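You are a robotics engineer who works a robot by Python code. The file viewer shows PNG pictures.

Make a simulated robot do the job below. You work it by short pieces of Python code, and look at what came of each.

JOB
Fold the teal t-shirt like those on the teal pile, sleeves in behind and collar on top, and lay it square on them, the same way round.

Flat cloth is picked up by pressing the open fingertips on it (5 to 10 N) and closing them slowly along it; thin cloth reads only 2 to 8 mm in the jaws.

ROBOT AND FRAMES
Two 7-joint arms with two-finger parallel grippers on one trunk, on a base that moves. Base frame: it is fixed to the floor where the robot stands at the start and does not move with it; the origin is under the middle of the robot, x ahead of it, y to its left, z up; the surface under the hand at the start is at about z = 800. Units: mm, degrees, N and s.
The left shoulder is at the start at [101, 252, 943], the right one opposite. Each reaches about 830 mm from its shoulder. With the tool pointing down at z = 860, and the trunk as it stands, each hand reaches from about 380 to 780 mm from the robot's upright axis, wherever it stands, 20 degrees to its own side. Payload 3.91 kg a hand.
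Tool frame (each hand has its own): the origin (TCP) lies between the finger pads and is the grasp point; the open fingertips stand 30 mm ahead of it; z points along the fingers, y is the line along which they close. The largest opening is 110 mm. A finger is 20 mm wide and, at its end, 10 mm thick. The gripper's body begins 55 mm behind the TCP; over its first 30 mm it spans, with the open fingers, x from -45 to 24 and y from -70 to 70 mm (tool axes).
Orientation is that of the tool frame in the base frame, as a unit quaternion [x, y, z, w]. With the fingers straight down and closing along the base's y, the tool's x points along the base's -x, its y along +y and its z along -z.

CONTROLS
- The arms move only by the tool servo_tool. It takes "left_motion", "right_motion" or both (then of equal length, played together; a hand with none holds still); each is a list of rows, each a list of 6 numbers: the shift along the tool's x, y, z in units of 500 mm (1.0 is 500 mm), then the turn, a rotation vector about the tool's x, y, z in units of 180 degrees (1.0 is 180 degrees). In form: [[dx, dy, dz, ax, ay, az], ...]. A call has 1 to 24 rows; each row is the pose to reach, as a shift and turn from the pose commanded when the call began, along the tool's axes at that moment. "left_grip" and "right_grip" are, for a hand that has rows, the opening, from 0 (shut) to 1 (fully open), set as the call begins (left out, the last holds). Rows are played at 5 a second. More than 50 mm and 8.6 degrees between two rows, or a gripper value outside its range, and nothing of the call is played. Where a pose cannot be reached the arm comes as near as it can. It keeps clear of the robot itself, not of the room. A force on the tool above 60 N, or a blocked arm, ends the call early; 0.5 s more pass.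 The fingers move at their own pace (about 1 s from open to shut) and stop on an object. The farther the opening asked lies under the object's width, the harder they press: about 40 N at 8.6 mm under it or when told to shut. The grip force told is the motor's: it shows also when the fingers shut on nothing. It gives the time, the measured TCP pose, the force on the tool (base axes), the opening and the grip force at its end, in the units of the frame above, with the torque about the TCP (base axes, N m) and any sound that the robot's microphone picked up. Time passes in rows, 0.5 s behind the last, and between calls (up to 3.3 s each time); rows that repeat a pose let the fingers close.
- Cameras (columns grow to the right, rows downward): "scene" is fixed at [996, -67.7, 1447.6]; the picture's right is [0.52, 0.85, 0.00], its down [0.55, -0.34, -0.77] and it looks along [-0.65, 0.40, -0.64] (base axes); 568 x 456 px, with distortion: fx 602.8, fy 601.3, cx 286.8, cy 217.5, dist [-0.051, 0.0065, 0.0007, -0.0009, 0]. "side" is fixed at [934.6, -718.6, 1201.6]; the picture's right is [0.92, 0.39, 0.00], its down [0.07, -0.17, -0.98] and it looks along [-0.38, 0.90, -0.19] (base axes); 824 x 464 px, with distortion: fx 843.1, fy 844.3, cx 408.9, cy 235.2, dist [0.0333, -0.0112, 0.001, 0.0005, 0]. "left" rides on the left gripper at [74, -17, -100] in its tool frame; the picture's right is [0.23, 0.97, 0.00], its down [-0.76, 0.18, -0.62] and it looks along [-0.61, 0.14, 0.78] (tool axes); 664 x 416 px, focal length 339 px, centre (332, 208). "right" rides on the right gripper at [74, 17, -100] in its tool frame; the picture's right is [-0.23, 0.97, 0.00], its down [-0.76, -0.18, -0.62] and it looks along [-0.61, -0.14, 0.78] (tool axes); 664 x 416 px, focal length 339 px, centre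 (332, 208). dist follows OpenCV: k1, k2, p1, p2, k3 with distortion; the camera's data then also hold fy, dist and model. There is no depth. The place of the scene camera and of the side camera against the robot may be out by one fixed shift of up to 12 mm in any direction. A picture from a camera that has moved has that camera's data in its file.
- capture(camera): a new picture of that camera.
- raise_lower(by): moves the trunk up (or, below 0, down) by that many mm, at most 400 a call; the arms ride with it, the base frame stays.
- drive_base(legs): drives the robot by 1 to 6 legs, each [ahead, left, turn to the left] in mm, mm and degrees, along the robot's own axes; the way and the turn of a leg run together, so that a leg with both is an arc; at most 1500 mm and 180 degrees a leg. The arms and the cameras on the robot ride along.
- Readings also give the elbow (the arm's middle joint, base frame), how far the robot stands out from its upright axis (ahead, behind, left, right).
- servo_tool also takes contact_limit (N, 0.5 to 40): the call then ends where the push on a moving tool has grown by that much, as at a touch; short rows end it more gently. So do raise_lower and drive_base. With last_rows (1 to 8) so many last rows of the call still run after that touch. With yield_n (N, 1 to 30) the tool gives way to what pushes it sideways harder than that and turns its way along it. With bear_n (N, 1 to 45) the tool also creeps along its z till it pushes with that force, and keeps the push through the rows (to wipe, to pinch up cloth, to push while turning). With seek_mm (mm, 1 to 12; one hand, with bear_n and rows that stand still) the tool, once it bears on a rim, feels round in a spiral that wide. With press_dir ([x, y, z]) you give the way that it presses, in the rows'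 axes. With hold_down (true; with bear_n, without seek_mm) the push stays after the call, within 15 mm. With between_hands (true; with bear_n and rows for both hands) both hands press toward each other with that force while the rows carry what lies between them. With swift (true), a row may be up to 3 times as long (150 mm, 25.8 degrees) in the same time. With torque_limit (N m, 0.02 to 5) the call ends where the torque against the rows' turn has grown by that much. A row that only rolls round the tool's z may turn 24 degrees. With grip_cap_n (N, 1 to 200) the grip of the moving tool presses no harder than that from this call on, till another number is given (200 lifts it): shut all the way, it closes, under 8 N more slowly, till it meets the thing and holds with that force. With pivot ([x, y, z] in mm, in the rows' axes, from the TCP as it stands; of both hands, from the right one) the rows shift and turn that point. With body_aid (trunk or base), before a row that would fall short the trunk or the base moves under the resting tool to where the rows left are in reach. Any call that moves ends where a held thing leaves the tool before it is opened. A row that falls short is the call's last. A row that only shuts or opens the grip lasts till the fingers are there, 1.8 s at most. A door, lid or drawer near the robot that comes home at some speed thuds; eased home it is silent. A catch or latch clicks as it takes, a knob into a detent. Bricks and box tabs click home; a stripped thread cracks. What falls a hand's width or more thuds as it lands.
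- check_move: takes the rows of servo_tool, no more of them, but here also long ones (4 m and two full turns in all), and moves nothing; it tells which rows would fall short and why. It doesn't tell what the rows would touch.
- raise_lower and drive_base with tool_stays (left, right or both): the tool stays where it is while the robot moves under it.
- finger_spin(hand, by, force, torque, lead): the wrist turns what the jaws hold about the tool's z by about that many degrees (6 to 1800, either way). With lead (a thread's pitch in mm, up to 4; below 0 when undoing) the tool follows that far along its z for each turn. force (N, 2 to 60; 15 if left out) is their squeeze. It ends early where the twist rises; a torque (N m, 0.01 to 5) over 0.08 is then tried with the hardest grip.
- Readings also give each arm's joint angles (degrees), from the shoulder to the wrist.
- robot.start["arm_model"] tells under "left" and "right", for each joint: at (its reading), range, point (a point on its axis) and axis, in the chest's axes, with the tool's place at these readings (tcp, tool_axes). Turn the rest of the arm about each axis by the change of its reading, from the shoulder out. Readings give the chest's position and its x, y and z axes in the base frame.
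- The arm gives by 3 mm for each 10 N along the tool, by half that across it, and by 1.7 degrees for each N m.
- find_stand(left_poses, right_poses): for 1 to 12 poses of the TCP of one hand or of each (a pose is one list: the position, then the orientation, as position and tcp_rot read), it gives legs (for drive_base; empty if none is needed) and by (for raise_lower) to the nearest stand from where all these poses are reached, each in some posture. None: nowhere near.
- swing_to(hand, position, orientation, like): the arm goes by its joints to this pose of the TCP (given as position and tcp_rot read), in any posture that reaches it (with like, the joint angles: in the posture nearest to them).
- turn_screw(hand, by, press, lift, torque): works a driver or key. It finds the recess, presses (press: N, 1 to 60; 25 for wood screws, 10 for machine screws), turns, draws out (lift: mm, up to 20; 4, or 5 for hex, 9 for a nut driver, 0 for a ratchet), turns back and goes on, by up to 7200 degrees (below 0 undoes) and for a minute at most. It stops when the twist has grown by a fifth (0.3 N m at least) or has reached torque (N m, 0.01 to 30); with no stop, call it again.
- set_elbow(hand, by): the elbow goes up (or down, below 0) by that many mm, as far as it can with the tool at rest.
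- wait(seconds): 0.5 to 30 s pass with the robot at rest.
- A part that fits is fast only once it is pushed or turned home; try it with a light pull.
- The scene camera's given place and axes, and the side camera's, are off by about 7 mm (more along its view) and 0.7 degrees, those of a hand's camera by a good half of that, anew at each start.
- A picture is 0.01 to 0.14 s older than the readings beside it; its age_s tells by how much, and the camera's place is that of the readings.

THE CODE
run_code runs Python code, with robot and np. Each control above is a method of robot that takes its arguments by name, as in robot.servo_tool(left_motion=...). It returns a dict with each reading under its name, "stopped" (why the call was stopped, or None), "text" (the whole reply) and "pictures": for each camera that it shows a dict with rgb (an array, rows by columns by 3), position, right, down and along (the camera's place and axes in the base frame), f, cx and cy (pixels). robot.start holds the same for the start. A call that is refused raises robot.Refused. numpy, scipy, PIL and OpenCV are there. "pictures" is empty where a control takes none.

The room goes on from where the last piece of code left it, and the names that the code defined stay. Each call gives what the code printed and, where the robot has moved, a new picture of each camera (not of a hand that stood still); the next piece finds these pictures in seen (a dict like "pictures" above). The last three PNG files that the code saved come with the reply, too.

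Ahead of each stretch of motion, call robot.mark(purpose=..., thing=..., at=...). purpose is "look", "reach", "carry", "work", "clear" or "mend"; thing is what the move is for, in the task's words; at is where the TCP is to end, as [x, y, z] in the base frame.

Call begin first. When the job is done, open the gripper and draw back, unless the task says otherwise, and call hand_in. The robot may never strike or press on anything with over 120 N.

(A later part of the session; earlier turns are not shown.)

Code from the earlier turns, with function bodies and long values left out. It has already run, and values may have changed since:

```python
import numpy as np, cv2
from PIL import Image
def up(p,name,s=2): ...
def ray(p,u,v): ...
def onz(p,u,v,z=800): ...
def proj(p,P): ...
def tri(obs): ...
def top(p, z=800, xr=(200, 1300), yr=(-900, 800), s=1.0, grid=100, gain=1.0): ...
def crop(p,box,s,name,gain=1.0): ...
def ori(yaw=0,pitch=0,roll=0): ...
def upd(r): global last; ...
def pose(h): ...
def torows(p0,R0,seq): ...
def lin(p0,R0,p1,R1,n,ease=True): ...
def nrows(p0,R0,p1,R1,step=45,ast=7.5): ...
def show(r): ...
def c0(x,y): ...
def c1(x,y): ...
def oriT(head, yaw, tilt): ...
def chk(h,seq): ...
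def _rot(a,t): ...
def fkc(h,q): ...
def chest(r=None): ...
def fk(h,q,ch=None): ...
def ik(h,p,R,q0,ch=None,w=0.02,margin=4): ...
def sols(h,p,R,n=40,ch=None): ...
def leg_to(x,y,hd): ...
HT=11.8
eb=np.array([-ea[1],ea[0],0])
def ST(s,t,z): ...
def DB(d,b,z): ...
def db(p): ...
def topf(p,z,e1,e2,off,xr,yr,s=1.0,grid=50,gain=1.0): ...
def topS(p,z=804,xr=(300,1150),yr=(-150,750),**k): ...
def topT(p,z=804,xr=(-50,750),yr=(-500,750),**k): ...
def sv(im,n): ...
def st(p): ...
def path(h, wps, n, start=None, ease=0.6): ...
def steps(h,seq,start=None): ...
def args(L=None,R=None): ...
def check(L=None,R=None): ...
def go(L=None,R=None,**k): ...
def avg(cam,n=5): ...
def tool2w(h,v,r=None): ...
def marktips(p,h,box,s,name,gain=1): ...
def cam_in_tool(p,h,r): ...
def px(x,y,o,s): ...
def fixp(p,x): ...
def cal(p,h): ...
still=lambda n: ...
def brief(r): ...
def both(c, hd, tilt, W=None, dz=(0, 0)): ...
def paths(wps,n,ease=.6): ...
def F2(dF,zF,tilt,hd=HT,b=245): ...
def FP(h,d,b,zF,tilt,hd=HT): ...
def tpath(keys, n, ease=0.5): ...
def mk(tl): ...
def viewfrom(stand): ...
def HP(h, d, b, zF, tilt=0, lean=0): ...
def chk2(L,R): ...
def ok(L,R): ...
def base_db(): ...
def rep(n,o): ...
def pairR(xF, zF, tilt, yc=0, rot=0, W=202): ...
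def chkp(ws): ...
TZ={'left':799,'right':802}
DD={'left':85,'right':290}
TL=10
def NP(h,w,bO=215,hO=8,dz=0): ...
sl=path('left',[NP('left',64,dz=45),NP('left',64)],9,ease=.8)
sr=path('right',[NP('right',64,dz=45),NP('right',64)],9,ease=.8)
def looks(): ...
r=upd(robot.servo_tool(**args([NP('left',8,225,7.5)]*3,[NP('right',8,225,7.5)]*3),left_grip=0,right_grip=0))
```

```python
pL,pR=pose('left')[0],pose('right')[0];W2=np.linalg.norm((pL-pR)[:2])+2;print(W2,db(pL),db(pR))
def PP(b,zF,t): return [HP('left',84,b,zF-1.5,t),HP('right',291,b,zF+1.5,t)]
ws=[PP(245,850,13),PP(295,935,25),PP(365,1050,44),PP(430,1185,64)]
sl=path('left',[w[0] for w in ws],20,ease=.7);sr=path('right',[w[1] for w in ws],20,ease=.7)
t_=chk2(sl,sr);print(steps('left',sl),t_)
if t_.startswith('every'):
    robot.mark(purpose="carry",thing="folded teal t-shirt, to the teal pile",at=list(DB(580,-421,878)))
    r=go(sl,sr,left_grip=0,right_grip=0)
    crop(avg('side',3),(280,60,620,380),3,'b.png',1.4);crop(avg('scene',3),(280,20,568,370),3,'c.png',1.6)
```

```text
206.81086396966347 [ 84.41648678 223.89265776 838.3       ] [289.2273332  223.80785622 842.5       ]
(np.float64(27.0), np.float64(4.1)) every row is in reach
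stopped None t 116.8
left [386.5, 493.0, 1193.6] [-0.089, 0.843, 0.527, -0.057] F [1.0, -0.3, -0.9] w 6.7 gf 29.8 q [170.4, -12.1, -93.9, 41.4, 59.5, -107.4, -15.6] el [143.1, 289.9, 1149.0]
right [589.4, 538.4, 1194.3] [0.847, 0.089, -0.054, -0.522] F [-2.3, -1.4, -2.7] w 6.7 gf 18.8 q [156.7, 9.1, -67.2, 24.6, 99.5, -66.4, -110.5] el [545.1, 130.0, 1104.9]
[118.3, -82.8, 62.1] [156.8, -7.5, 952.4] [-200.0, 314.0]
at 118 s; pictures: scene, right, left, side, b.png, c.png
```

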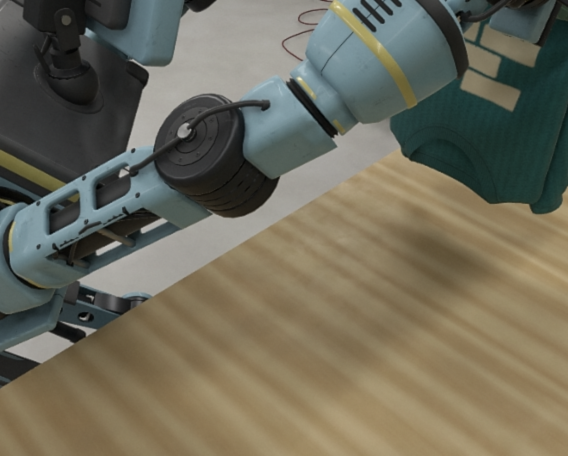

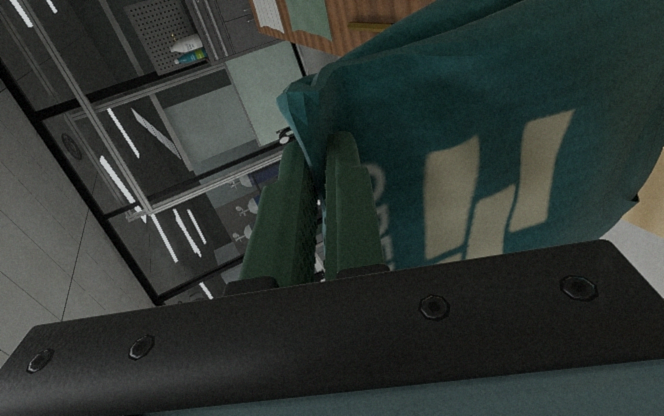

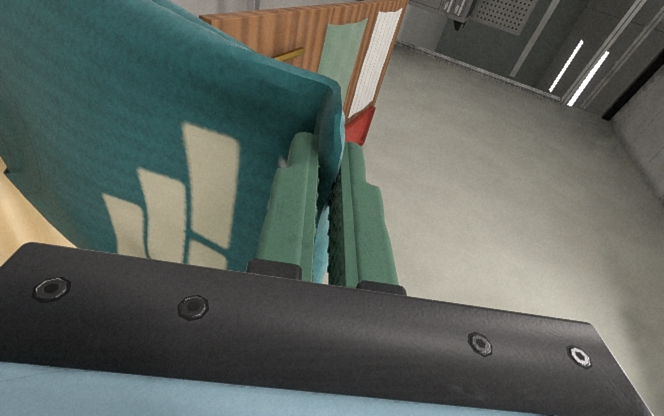

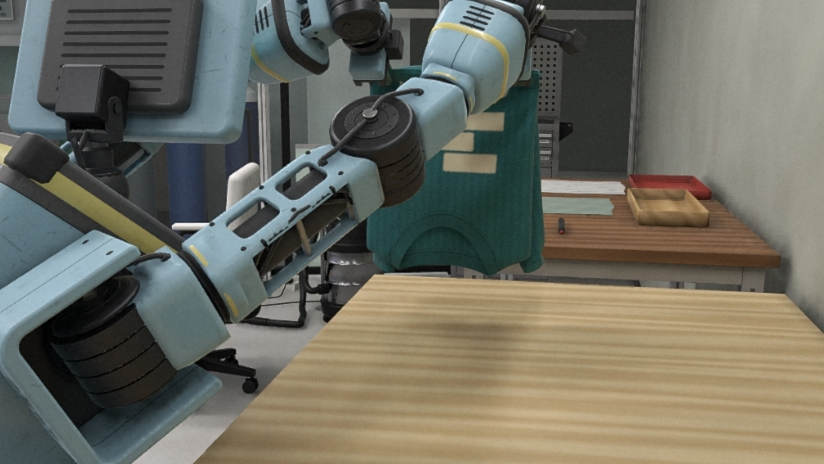

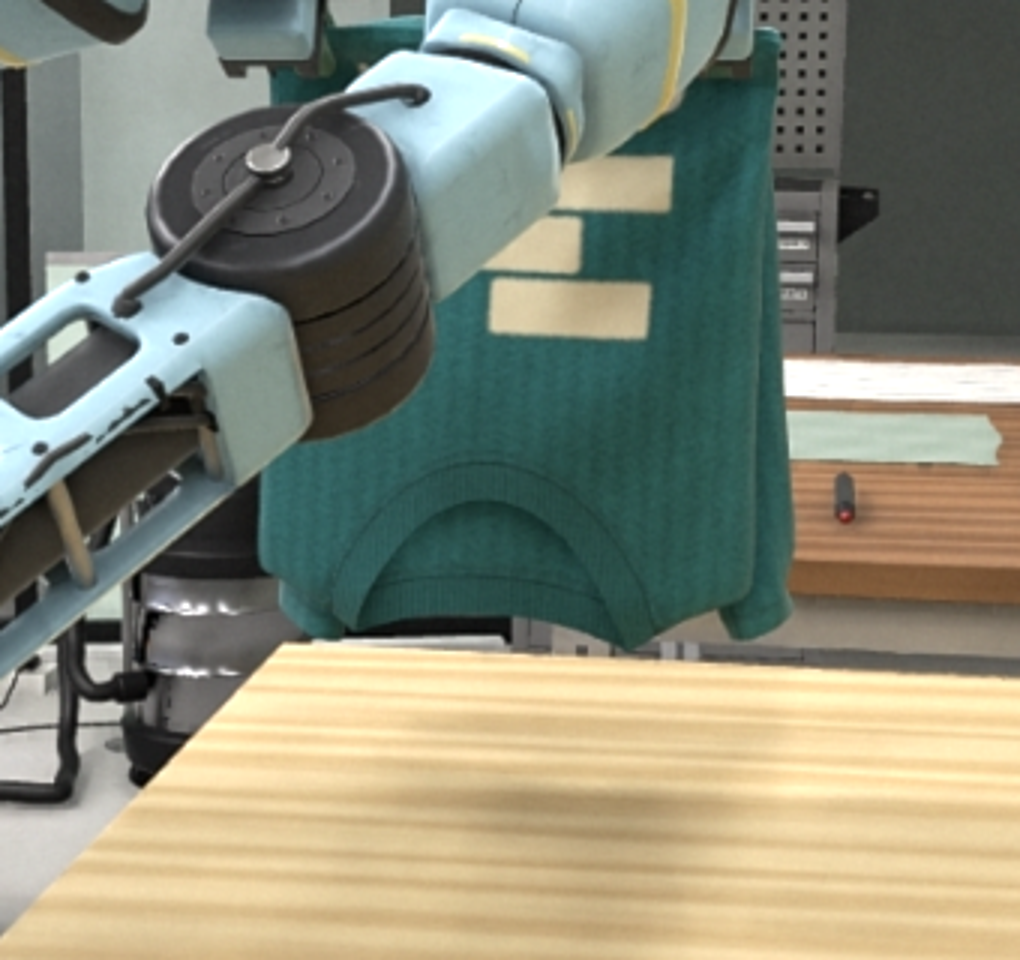

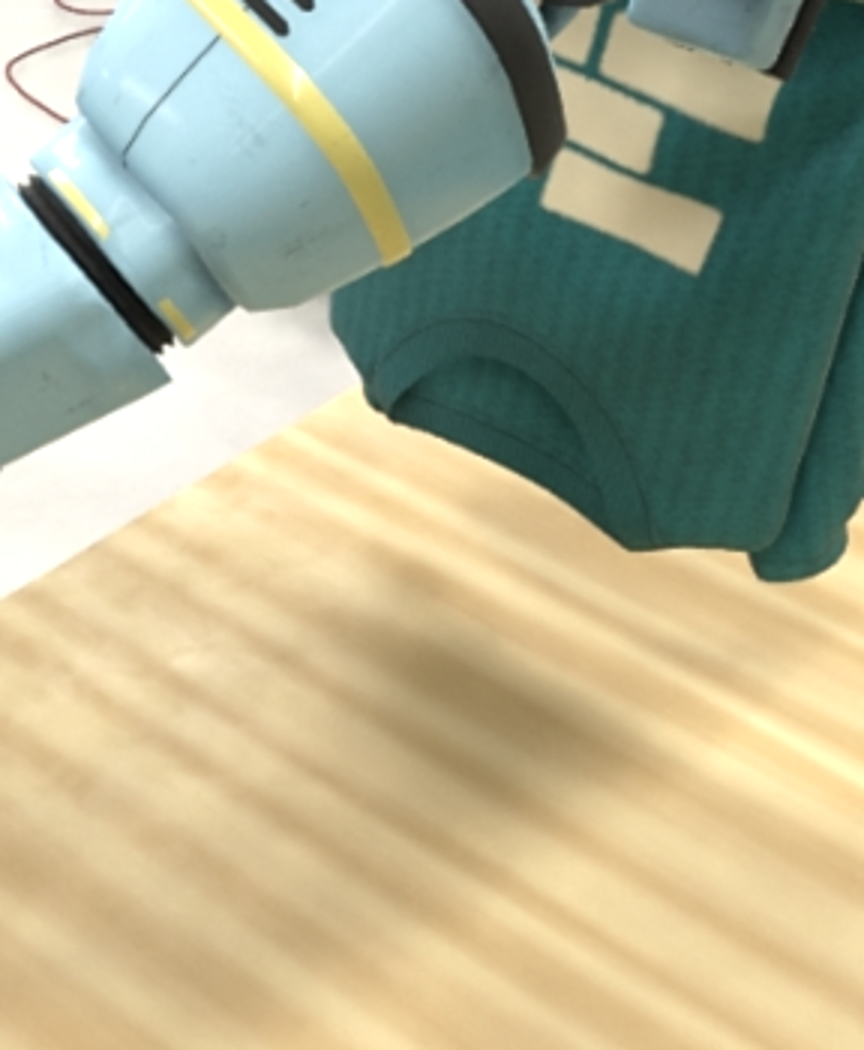

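```python
sdp=avg('side',3);scp=avg('scene',3)
def onb(p,u,v,b):
    rr=ray(p,u,v);o=np.array(p['position']);return db(o+rr*(b-eb@o)/(eb@rr)).round(0)
print(db(pose('left')[0]),db(pose('right')[0]))
for n,a,b_ in(('tip far',(630,650),(632,550)),('sh far',(748,598),(775,540)),('hem far',(745,640),(775,582)),('print',(648,339),(697,273)),('sh near',(262,565),(332,315))):
    X,e=tri([(sdp,*px(*a,(280,60),3)),(scp,*px(*b_,(280,20),3))]);print(n,db(X).round(0),e,onb(sdp,*px(*a,(280,60),3),435))
print('top far',onb(sdp,*px(775,32,(280,60),3),425),'tip near',onb(sdp,*px(355,628,(280,60),3),435))
W2=207
ws=[pairR(660,1187,61,yc=-10,rot=20,W=W2),pairR(590,1187,57,W=W2)]
sl=path('left',[w[0] for w in ws],14,ease=.9);sr=path('right',[w[1] for w in ws],14,ease=.9)
print(steps('right',sr),chk2(sl,sr),[round(np.linalg.norm(a[0]-b[0])) for a,b in zip(sl,sr)])
```

```text
[  84.14879931  403.54389862 1193.6       ] [ 292.04511325  406.49222915 1194.3       ]
tip far [249. 464. 867.] [array([3.1, 2. ]), array([-2.4, -3.2])] [246. 435. 877.]
sh far [310. 488. 894.] [array([2.5, 1.5]), array([-2. , -2.6])] [308. 435. 908.]
hem far [312. 495. 867.] [array([4.2, 2.4]), array([-3.4, -4.2])] [308. 435. 885.]
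print [ 256.  440. 1042.] [array([2.1, 1.7]), array([-1.8, -2.6])] [ 253.  435. 1045.]
sh near [ 33. 479. 904.] [array([1.3, 1.1]), array([-0.9, -1.4])] [ 42. 435. 915.]
top far [ 314.  425. 1204.] tip near [ 95. 435. 882.]
(np.float64(21.3), np.float64(4.2)) every row is in reach [208, 207, 207, 207, 207, 207, 207, 207, 207, 207, 207, 207, 207, 207]
at 118 s; pictures: scene, side
```

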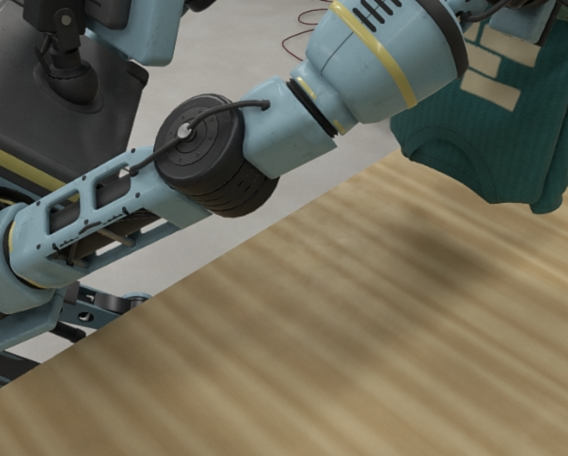

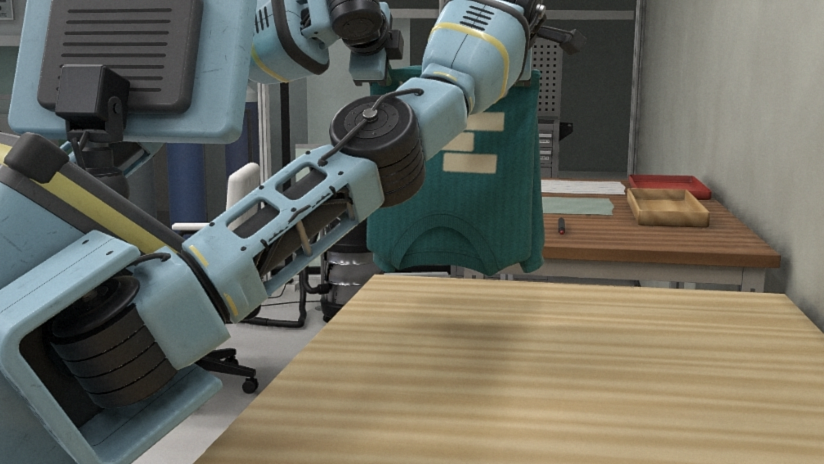

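```python
ws=[pairR(655,1187,60,yc=-10,rot=20,W=W2),pairR(570,1187,52,W=W2)]
sl=path('left',[w[0] for w in ws],14,ease=.9);sr=path('right',[w[1] for w in ws],14,ease=.9)
t_=chk2(sl,sr);print(t_)
if t_.startswith('every'):
    r=go(sl,sr)
    g=DB(-365,-320,0);lg=leg_to(g[0],g[1],HT);print(lg)
    r=upd(robot.drive_base(legs=[lg]));show(r);print(base_db(),db(pose('left')[0]),db(pose('right')[0]))
```

```text
every row is in reach
stopped None t 120.9
left [283.3, 449.1, 1205.0] [0.218, 0.872, 0.426, 0.107] F [0.4, -0.5, -0.9] w 6.7 gf 29.0 q [167.1, 22.4, -69.7, 87.3, 76.0, -103.9, -28.9] el [-30.9, 387.9, 1146.1]
right [464.8, 352.3, 1205.1] [0.871, -0.217, 0.104, -0.429] F [-0.8, -1.3, -1.1] w 6.7 gf 19.1 q [163.2, 20.5, -63.9, 87.2, 71.4, -107.5, -30.1] el [588.9, 70.9, 1132.1]
[118.3, -82.8, 62.1] [156.8, -7.9, 953.3] [-200.0, 314.0]
[-158.65482064072063, -170.55489809669328, -50.3]
stopped None t 123.8
left [608.8, -98.0, 1205.2] [0.572, 0.693, 0.337, 0.281] F [-0.4, -0.6, -0.9] w 6.6 gf 28.9 q [167.1, 22.4, -69.7, 87.2, 76.0, -104.0, -28.9] el [364.2, 107.0, 1146.2]
right [647.6, -299.8, 1205.3] [0.692, -0.574, 0.279, -0.337] F [-1.7, 0.3, -1.3] w 6.7 gf 19.0 q [163.3, 20.2, -63.9, 86.7, 71.6, -107.7, -30.3] el [505.1, -572.9, 1133.1]
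[90.8, -301.6, 10.4] [173.7, -286.1, 953.2] [-200.0, 314.0]
[-367.79485034 -313.79464596    0.        ] [ 180.8938532  -220.42620046 1205.2       ] [ 177.60660462 -425.89608632 1205.3       ]
at 124 s; pictures: scene, right, left, side
```

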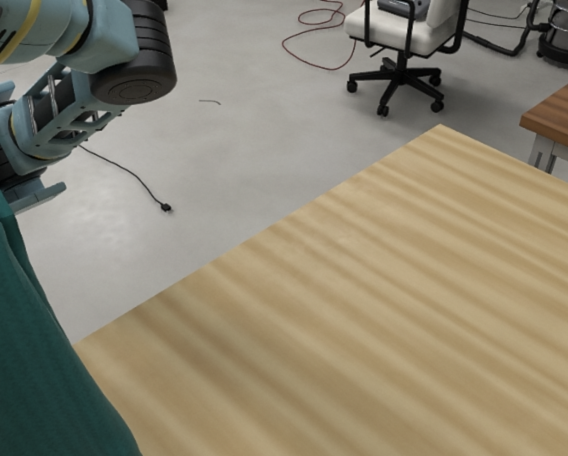

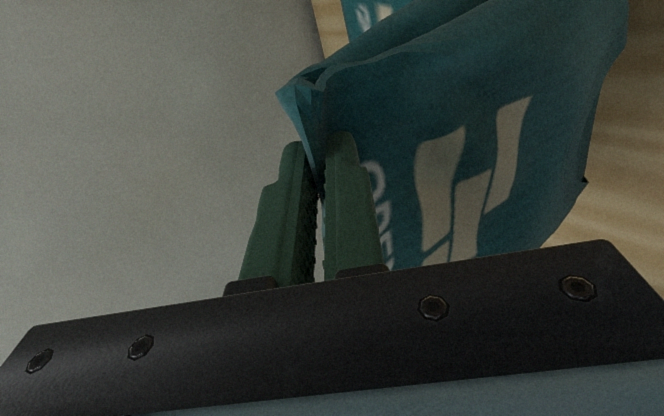

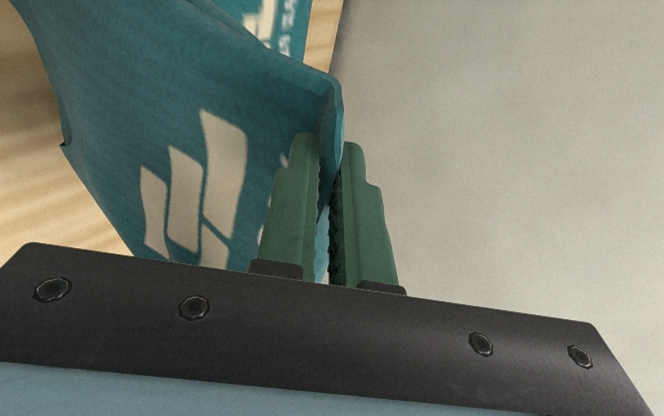

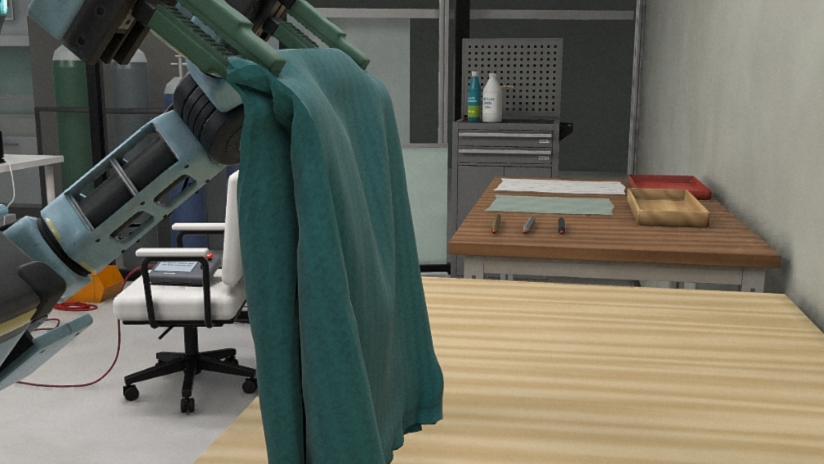

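```python
sdp=avg('side',3);crop(sdp,(200,20,480,464),3,'a.png',1.5)
for n,uv,b in(('hem left',(442,415),-185),('hem left top',(420,270),-185),('hem mid',(404,445),-290),('hem right edge',(302,463),-455),('hem right edge2',(322,463),-450),('collar right edge',(268,463),-455),('collar right up',(240,200),-455),('left tip finger',(366,66),-220),('right tip finger',(279,70),-426)):
    print(n,onb(sdp,*uv,b))
l17=cal(avg('left',3),'left');r17=cal(avg('right',3),'right')
print('collar tip left',onb(l17,61,146,-245),db(onz(l17,61,146,878)).round(0),'right',db(onz(r17,587,181,878)).round(0))
for h in('left','right'): p,R=pose(h);print(h,db(p+R.apply([0,0,30])).round(0))
sv(np.hstack([topT(l17,z=830,xr=(100,700),yr=(-480,-120),s=1.5),topT(r17,z=830,xr=(100,700),yr=(-520,-160),s=1.5,gain=1.8)]),'b.png')
```

```text
hem left [ 265. -185.  898.]
hem left top [ 244. -185. 1031.]
hem mid [ 251. -290.  916.]
hem right edge [ 223. -455.  977.]
hem right edge2 [ 234. -450.  976.]
collar right edge [ 202. -455.  975.]
collar right up [ 191. -455. 1131.]
left tip finger [ 206. -220. 1206.]
right tip finger [ 206. -426. 1203.]
collar tip left [ 137. -245. 1093.] [ 194. -376.  878.] right [ 195. -228.  878.]
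left [ 205. -221. 1187.]
right [ 201. -426. 1187.]
at 126 s; pictures: a.png, b.png
```

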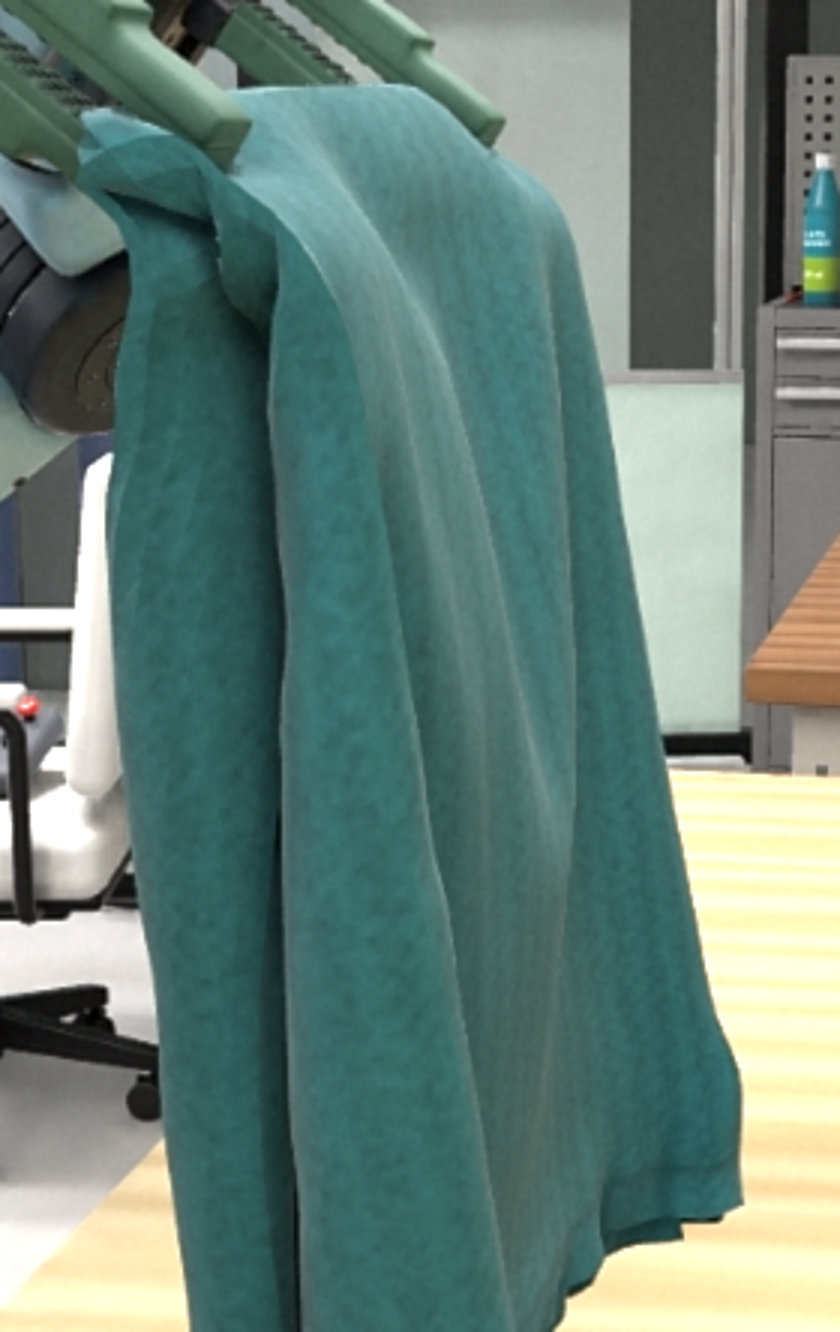

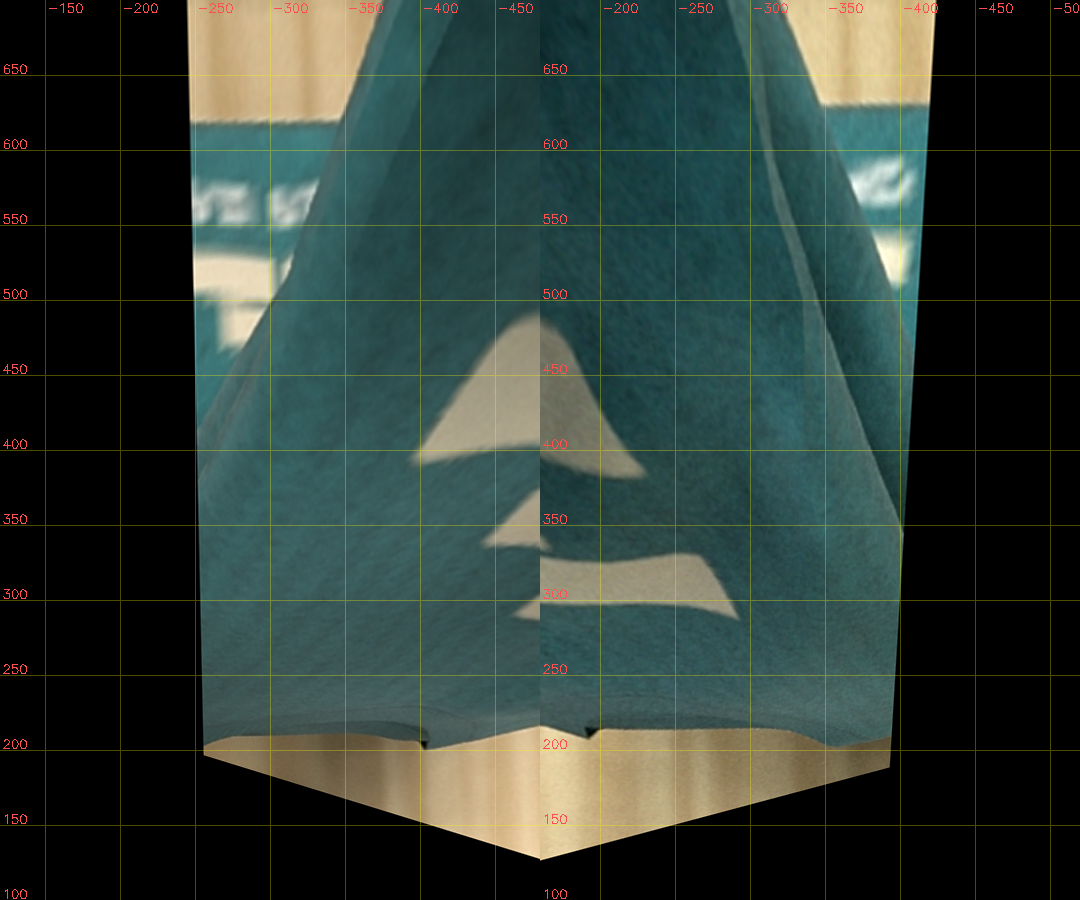

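```python
def FQ(dF,zF,tilt,b=-324,hd=HT,W=None):
    W=W or W2;c=DB(dF,b,zF);e=np.array([-np.sin(np.radians(hd)),np.cos(np.radians(hd)),0]);out=[]
    for sg,yw,dz in((1,-90,-1.5),(-1,90,1.5)):
        R=oriT(hd,yw,tilt);out.append((c+sg*e*W/2+[0,0,dz]-R.apply([0,0,30]),R))
    return out
def pp2(ws,n,ease=.6): return path('left',[w[0] for w in ws],n,ease=ease),path('right',[w[1] for w in ws],n,ease=ease)
ws=[FQ(190,1150,48),FQ(200,1120,45),FQ(260,1117,43),FQ(305,1106,42),FQ(375,1050,40)]
sl,sr=pp2(ws,20,.5);t_=chk2(sl,sr);print(steps('left',sl),t_)
if t_.startswith('every'):
    r=go(sl,sr)
    l18=cal(avg('left',3),'left');r18=cal(avg('right',3),'right')
    sv(np.hstack([topT(l18,z=845,xr=(150,700),yr=(-520,-120),s=1.7),topT(r18,z=845,xr=(150,700),yr=(-520,-120),s=1.7,gain=1.8)]),'b.png')
```

```text
(np.float64(19.0), np.float64(1.4)) every row is in reach
stopped None t 130.8
left [779.8, -63.8, 1071.3] [0.592, 0.729, 0.267, 0.217] F [0.1, -0.6, -0.5] w 6.6 gf 28.0 q [152.1, 13.0, -77.8, 58.4, 70.8, -88.6, -45.0] el [431.1, 63.9, 1076.0]
right [821.9, -266.2, 1074.5] [0.729, -0.592, 0.214, -0.268] F [-1.5, 0.0, -1.0] w 6.7 gf 18.6 q [148.9, 10.3, -70.0, 55.2, 65.5, -90.5, -49.8] el [544.0, -506.9, 1064.0]
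[90.7, -301.9, 10.3] [173.3, -287.3, 953.1] [-200.0, 314.0]
at 131 s; pictures: scene, right, left, side, b.png
```

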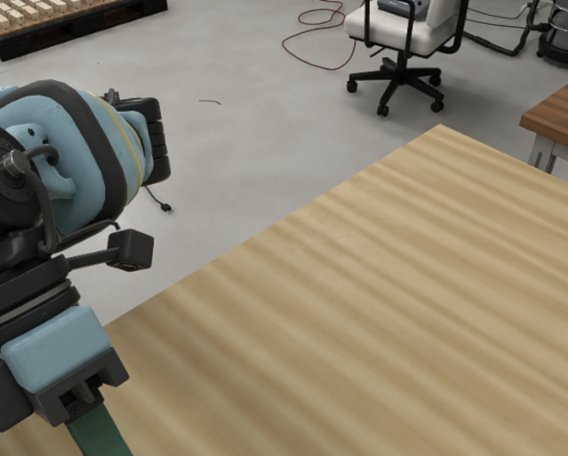

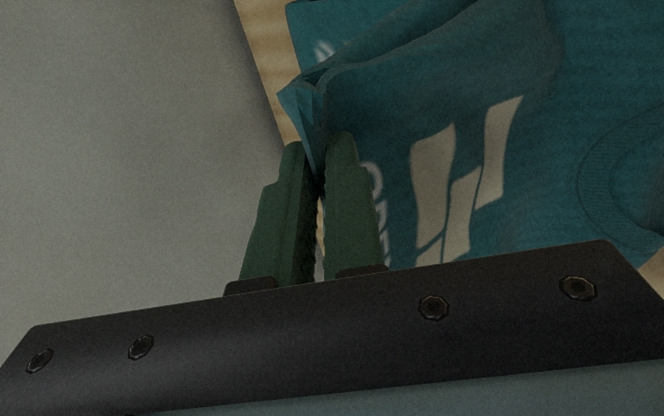

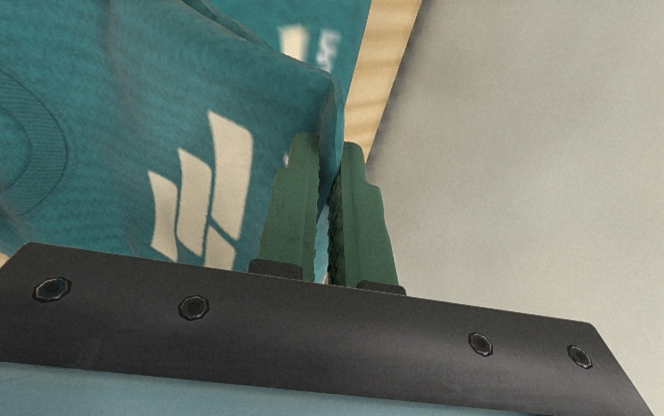

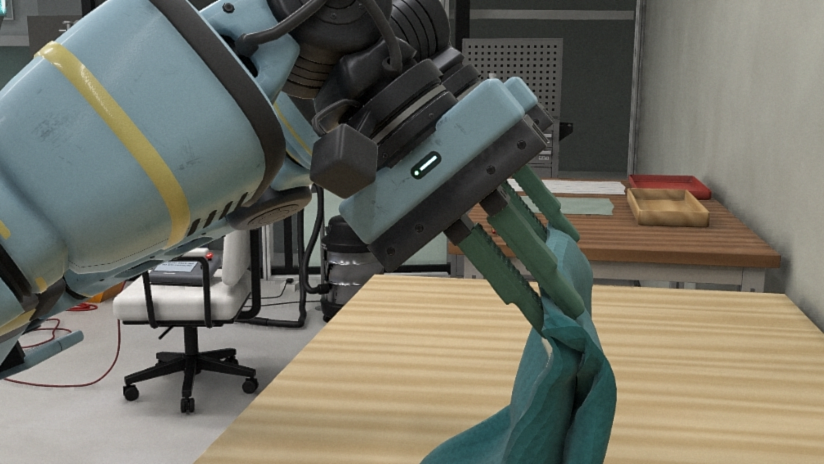

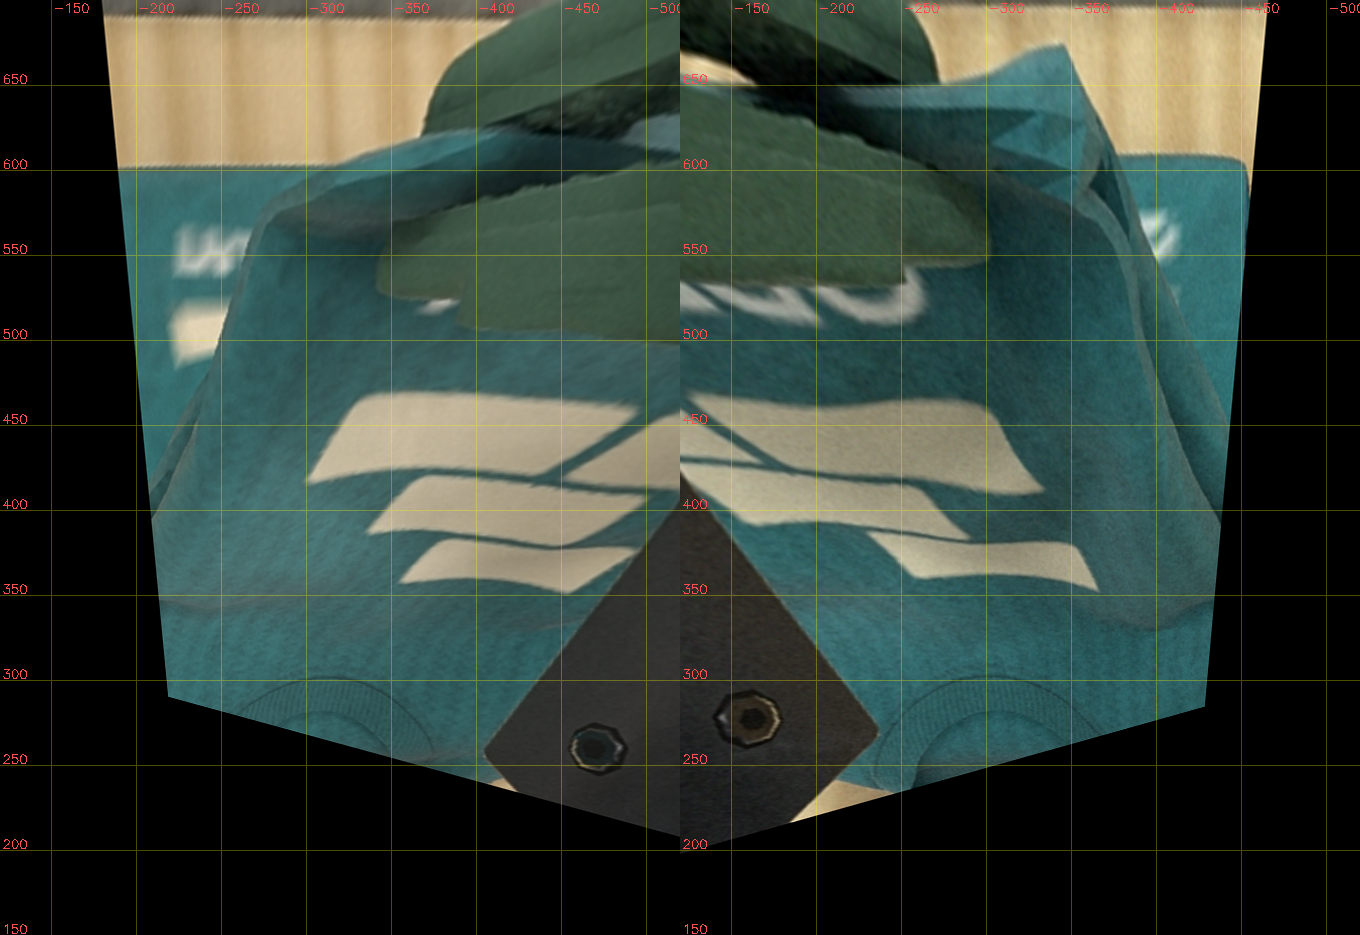

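```python
V=viewfrom((-192,-318,0));VV=lambda w:[V(w[0]),V(w[1])]
for tl in(14,18,22):
    ws=[VV(FQ(375,1050,40)),VV(FQ(470,975,32)),VV(FQ(540,905,24)),VV(FQ(584,856,tl)),VV(FQ(640,850,tl+17))]
    print(tl,chkp(ws)[:250])
g=DB(-194,-318,0);lg=leg_to(g[0],g[1],HT);print(lg)
r=upd(robot.drive_base(legs=[lg],tool_stays='both'));show(r);print(base_db())
for h in('left','right'): p,R=pose(h);print(h,db(p+R.apply([0,0,30])).round(0))
```

```text
14 left hand would fall short: row 4, 5 (row 4: the arm is stretched; short by 12.0 mm and 2.0 degrees; the last pose is in reach with the trunk moved by -50.0 mm; with body_aid the robot looks for a place from which the rows are in reach)
right hand wo
18 every row is in reach
22 every row is in reach
[173.99562189309995, -1.6548651812838908, 1.5]
stopped None t 135.1
left [781.3, -61.4, 1072.2] [0.594, 0.728, 0.266, 0.217] F [-0.2, -0.9, -0.8] w 6.6 gf 28.5 q [155.2, 25.7, -72.3, 100.3, 79.6, -103.2, -18.9] el [552.9, 172.0, 1087.1]
right [823.7, -264.6, 1074.3] [0.73, -0.59, 0.216, -0.267] F [-1.5, 0.2, -1.0] w 6.6 gf 19.1 q [150.3, 26.7, -65.3, 101.7, 75.9, -108.4, -20.9] el [717.0, -557.0, 1065.0]
[263.0, -271.1, 12.0] [345.5, -251.3, 953.3] [-200.0, 314.0]
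[-192.99675641 -319.15341073    0.        ]
left [ 377. -220. 1049.]
right [ 377. -427. 1051.]
at 135 s; pictures: scene, side
```

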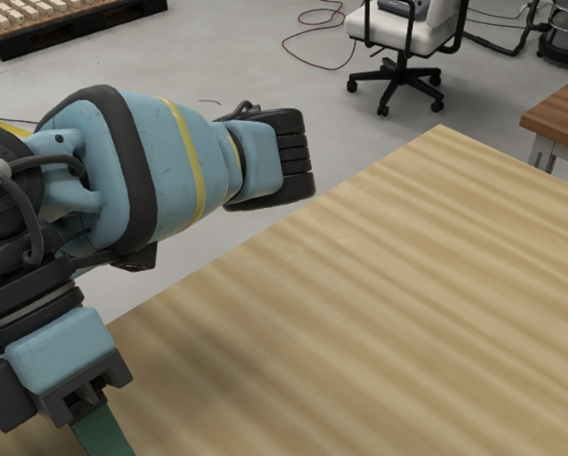

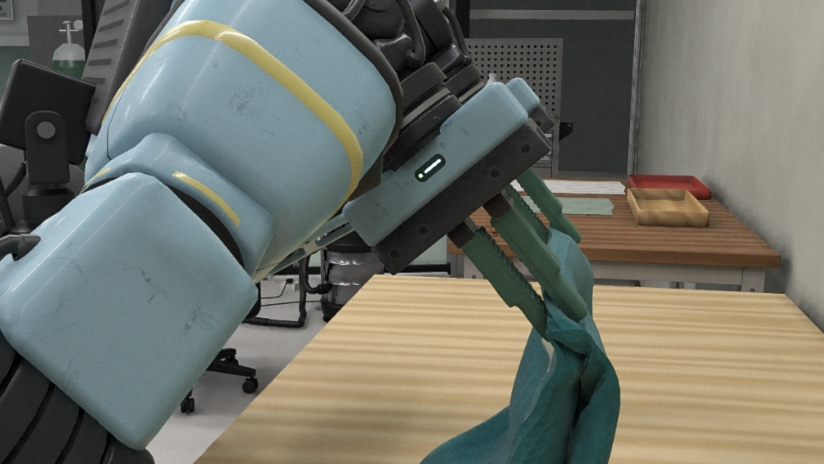

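```python
import inspect
pl=avg('left',4);pr=avg('right',4)
sv(np.clip(pl['rgb'].astype(float)*1.2,0,255).astype(np.uint8),'a.png')
sv(np.clip(pr['rgb'].astype(float)*1.8,0,255).astype(np.uint8),'b.png')
A=topT(cal(pl,'left'),z=838,xr=(100,750),yr=(-650,50),s=1.0,gain=1.2)
B=topT(cal(pr,'right'),z=838,xr=(100,750),yr=(-650,50),s=1.0,gain=1.8)
sv(np.hstack([A,B]),'c.png')
```

```text
at 135 s; pictures: a.png, b.png, c.png
```

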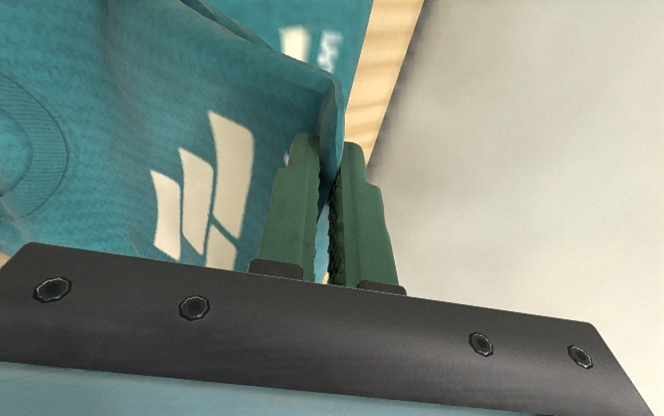

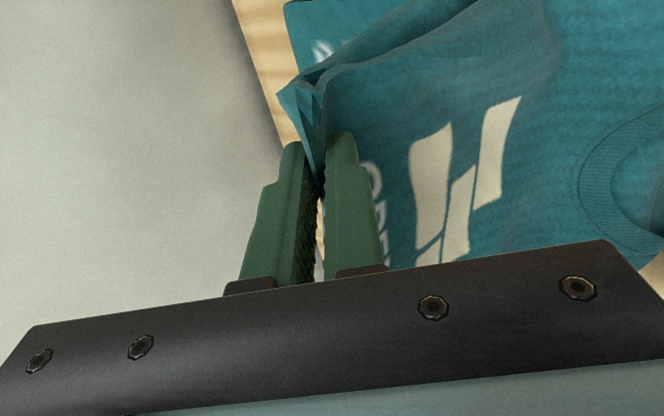

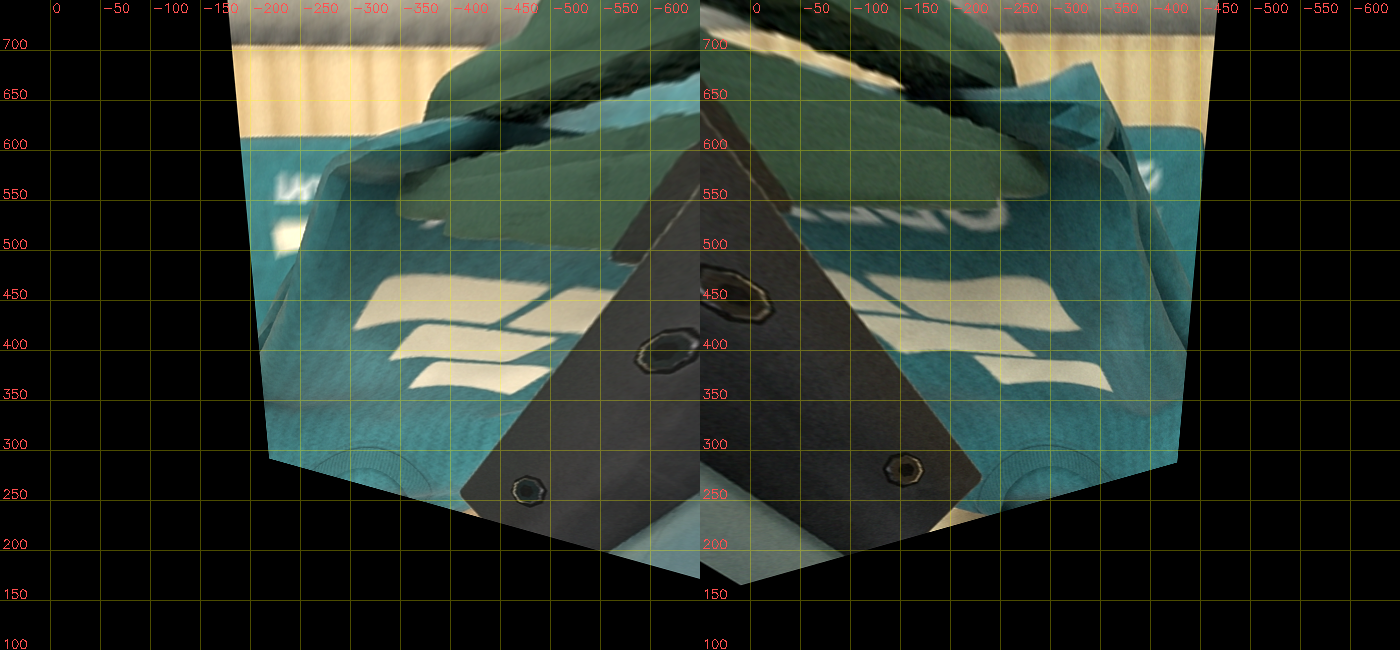

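```python
ws=[FQ(470,978,32,b=-322,hd=HT+1.5),FQ(535,915,25,b=-321,hd=HT+2.5),FQ(562,880,21,b=-321,hd=HT+2.5)]
sl,sr=pp2(ws,16,ease=.5)
print(chk2(sl,sr))
c=(ws[-1][0][0]+ws[-1][1][0])/2
robot.mark(purpose="carry",thing="folded teal t-shirt onto the teal pile",at=[float(x) for x in FQ(584,856,18,b=-321)[1][0]])
r=go(sl,sr)
pl=avg('left',4);pr=avg('right',4)
A=topT(cal(pl,'left'),z=845,xr=(200,750),yr=(-600,-50),s=1.2,gain=1.2)
B=topT(cal(pr,'right'),z=845,xr=(200,750),yr=(-600,-50),s=1.2,gain=1.8)
sv(np.hstack([A,B]),'c.png')
```

```text
every row is in reach
stopped None t 139.7
left [967.1, -21.3, 906.3] [0.603, 0.777, 0.144, 0.111] F [-0.6, -0.9, -0.3] w 6.6 gf 27.6 q [139.3, 7.0, -80.7, 46.9, 76.1, -89.1, -48.6] el [626.1, 78.3, 1005.0]
right [1017.4, -221.4, 909.5] [0.775, -0.605, 0.112, -0.145] F [-1.2, -0.1, -0.3] w 6.6 gf 18.7 q [137.0, 8.1, -74.1, 45.9, 71.7, -90.4, -56.0] el [739.0, -444.0, 995.9]
[263.1, -271.1, 12.0] [345.7, -251.2, 953.2] [-200.0, 314.0]
at 140 s; pictures: scene, right, left, side, c.png
```

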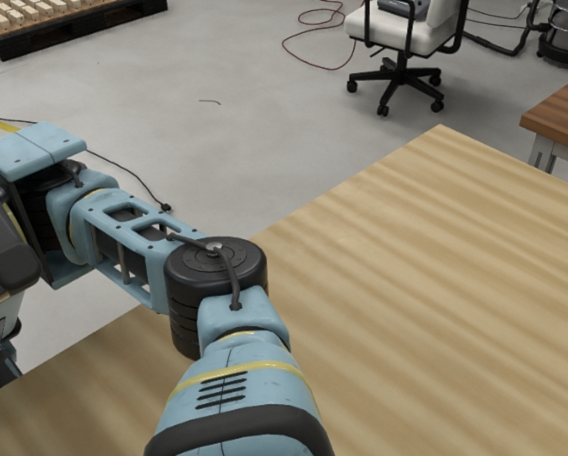

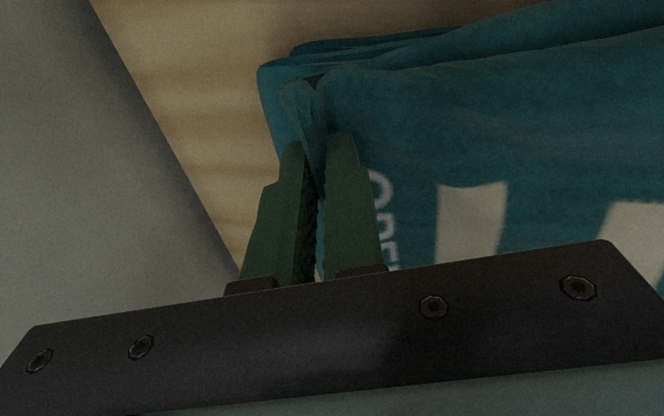

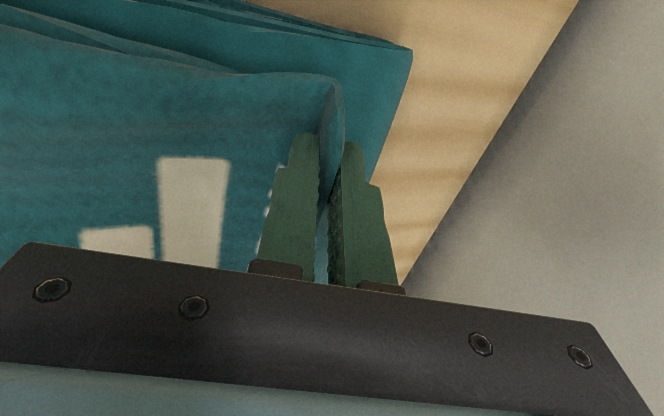

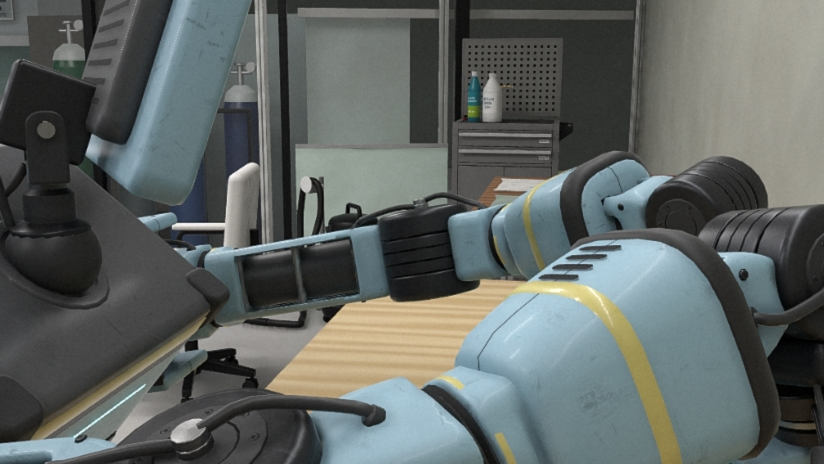

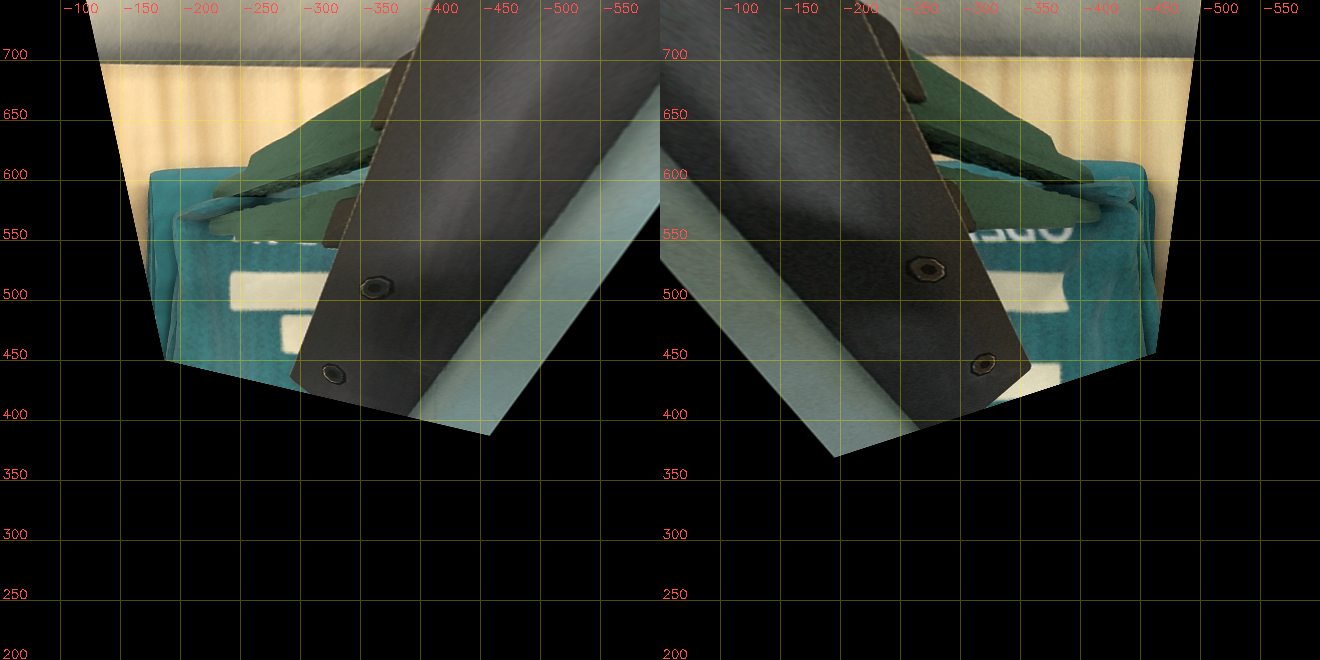

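```python
cl=cal(pl,'left');cr=cal(pr,'right')
print(db(np.array(cl['position'])),db(np.array(cr['position'])))
for h in('left','right'):
    p,R=pose(h);print(h,db(p+R.apply([0,0,30])))
crop(pl,(0,0,450,260),3,'a.png',1.4)
crop(pr,(220,0,664,260),3,'b.png',2.6)
```

```text
[ 494.36294044 -146.86118988  994.09097062] [ 503.65991983 -499.13050806  993.2319932 ]
left [ 558.0195248  -218.10155044  878.28263686]
right [ 566.41951663 -424.29667818  881.513699  ]
at 140 s; pictures: a.png, b.png
```

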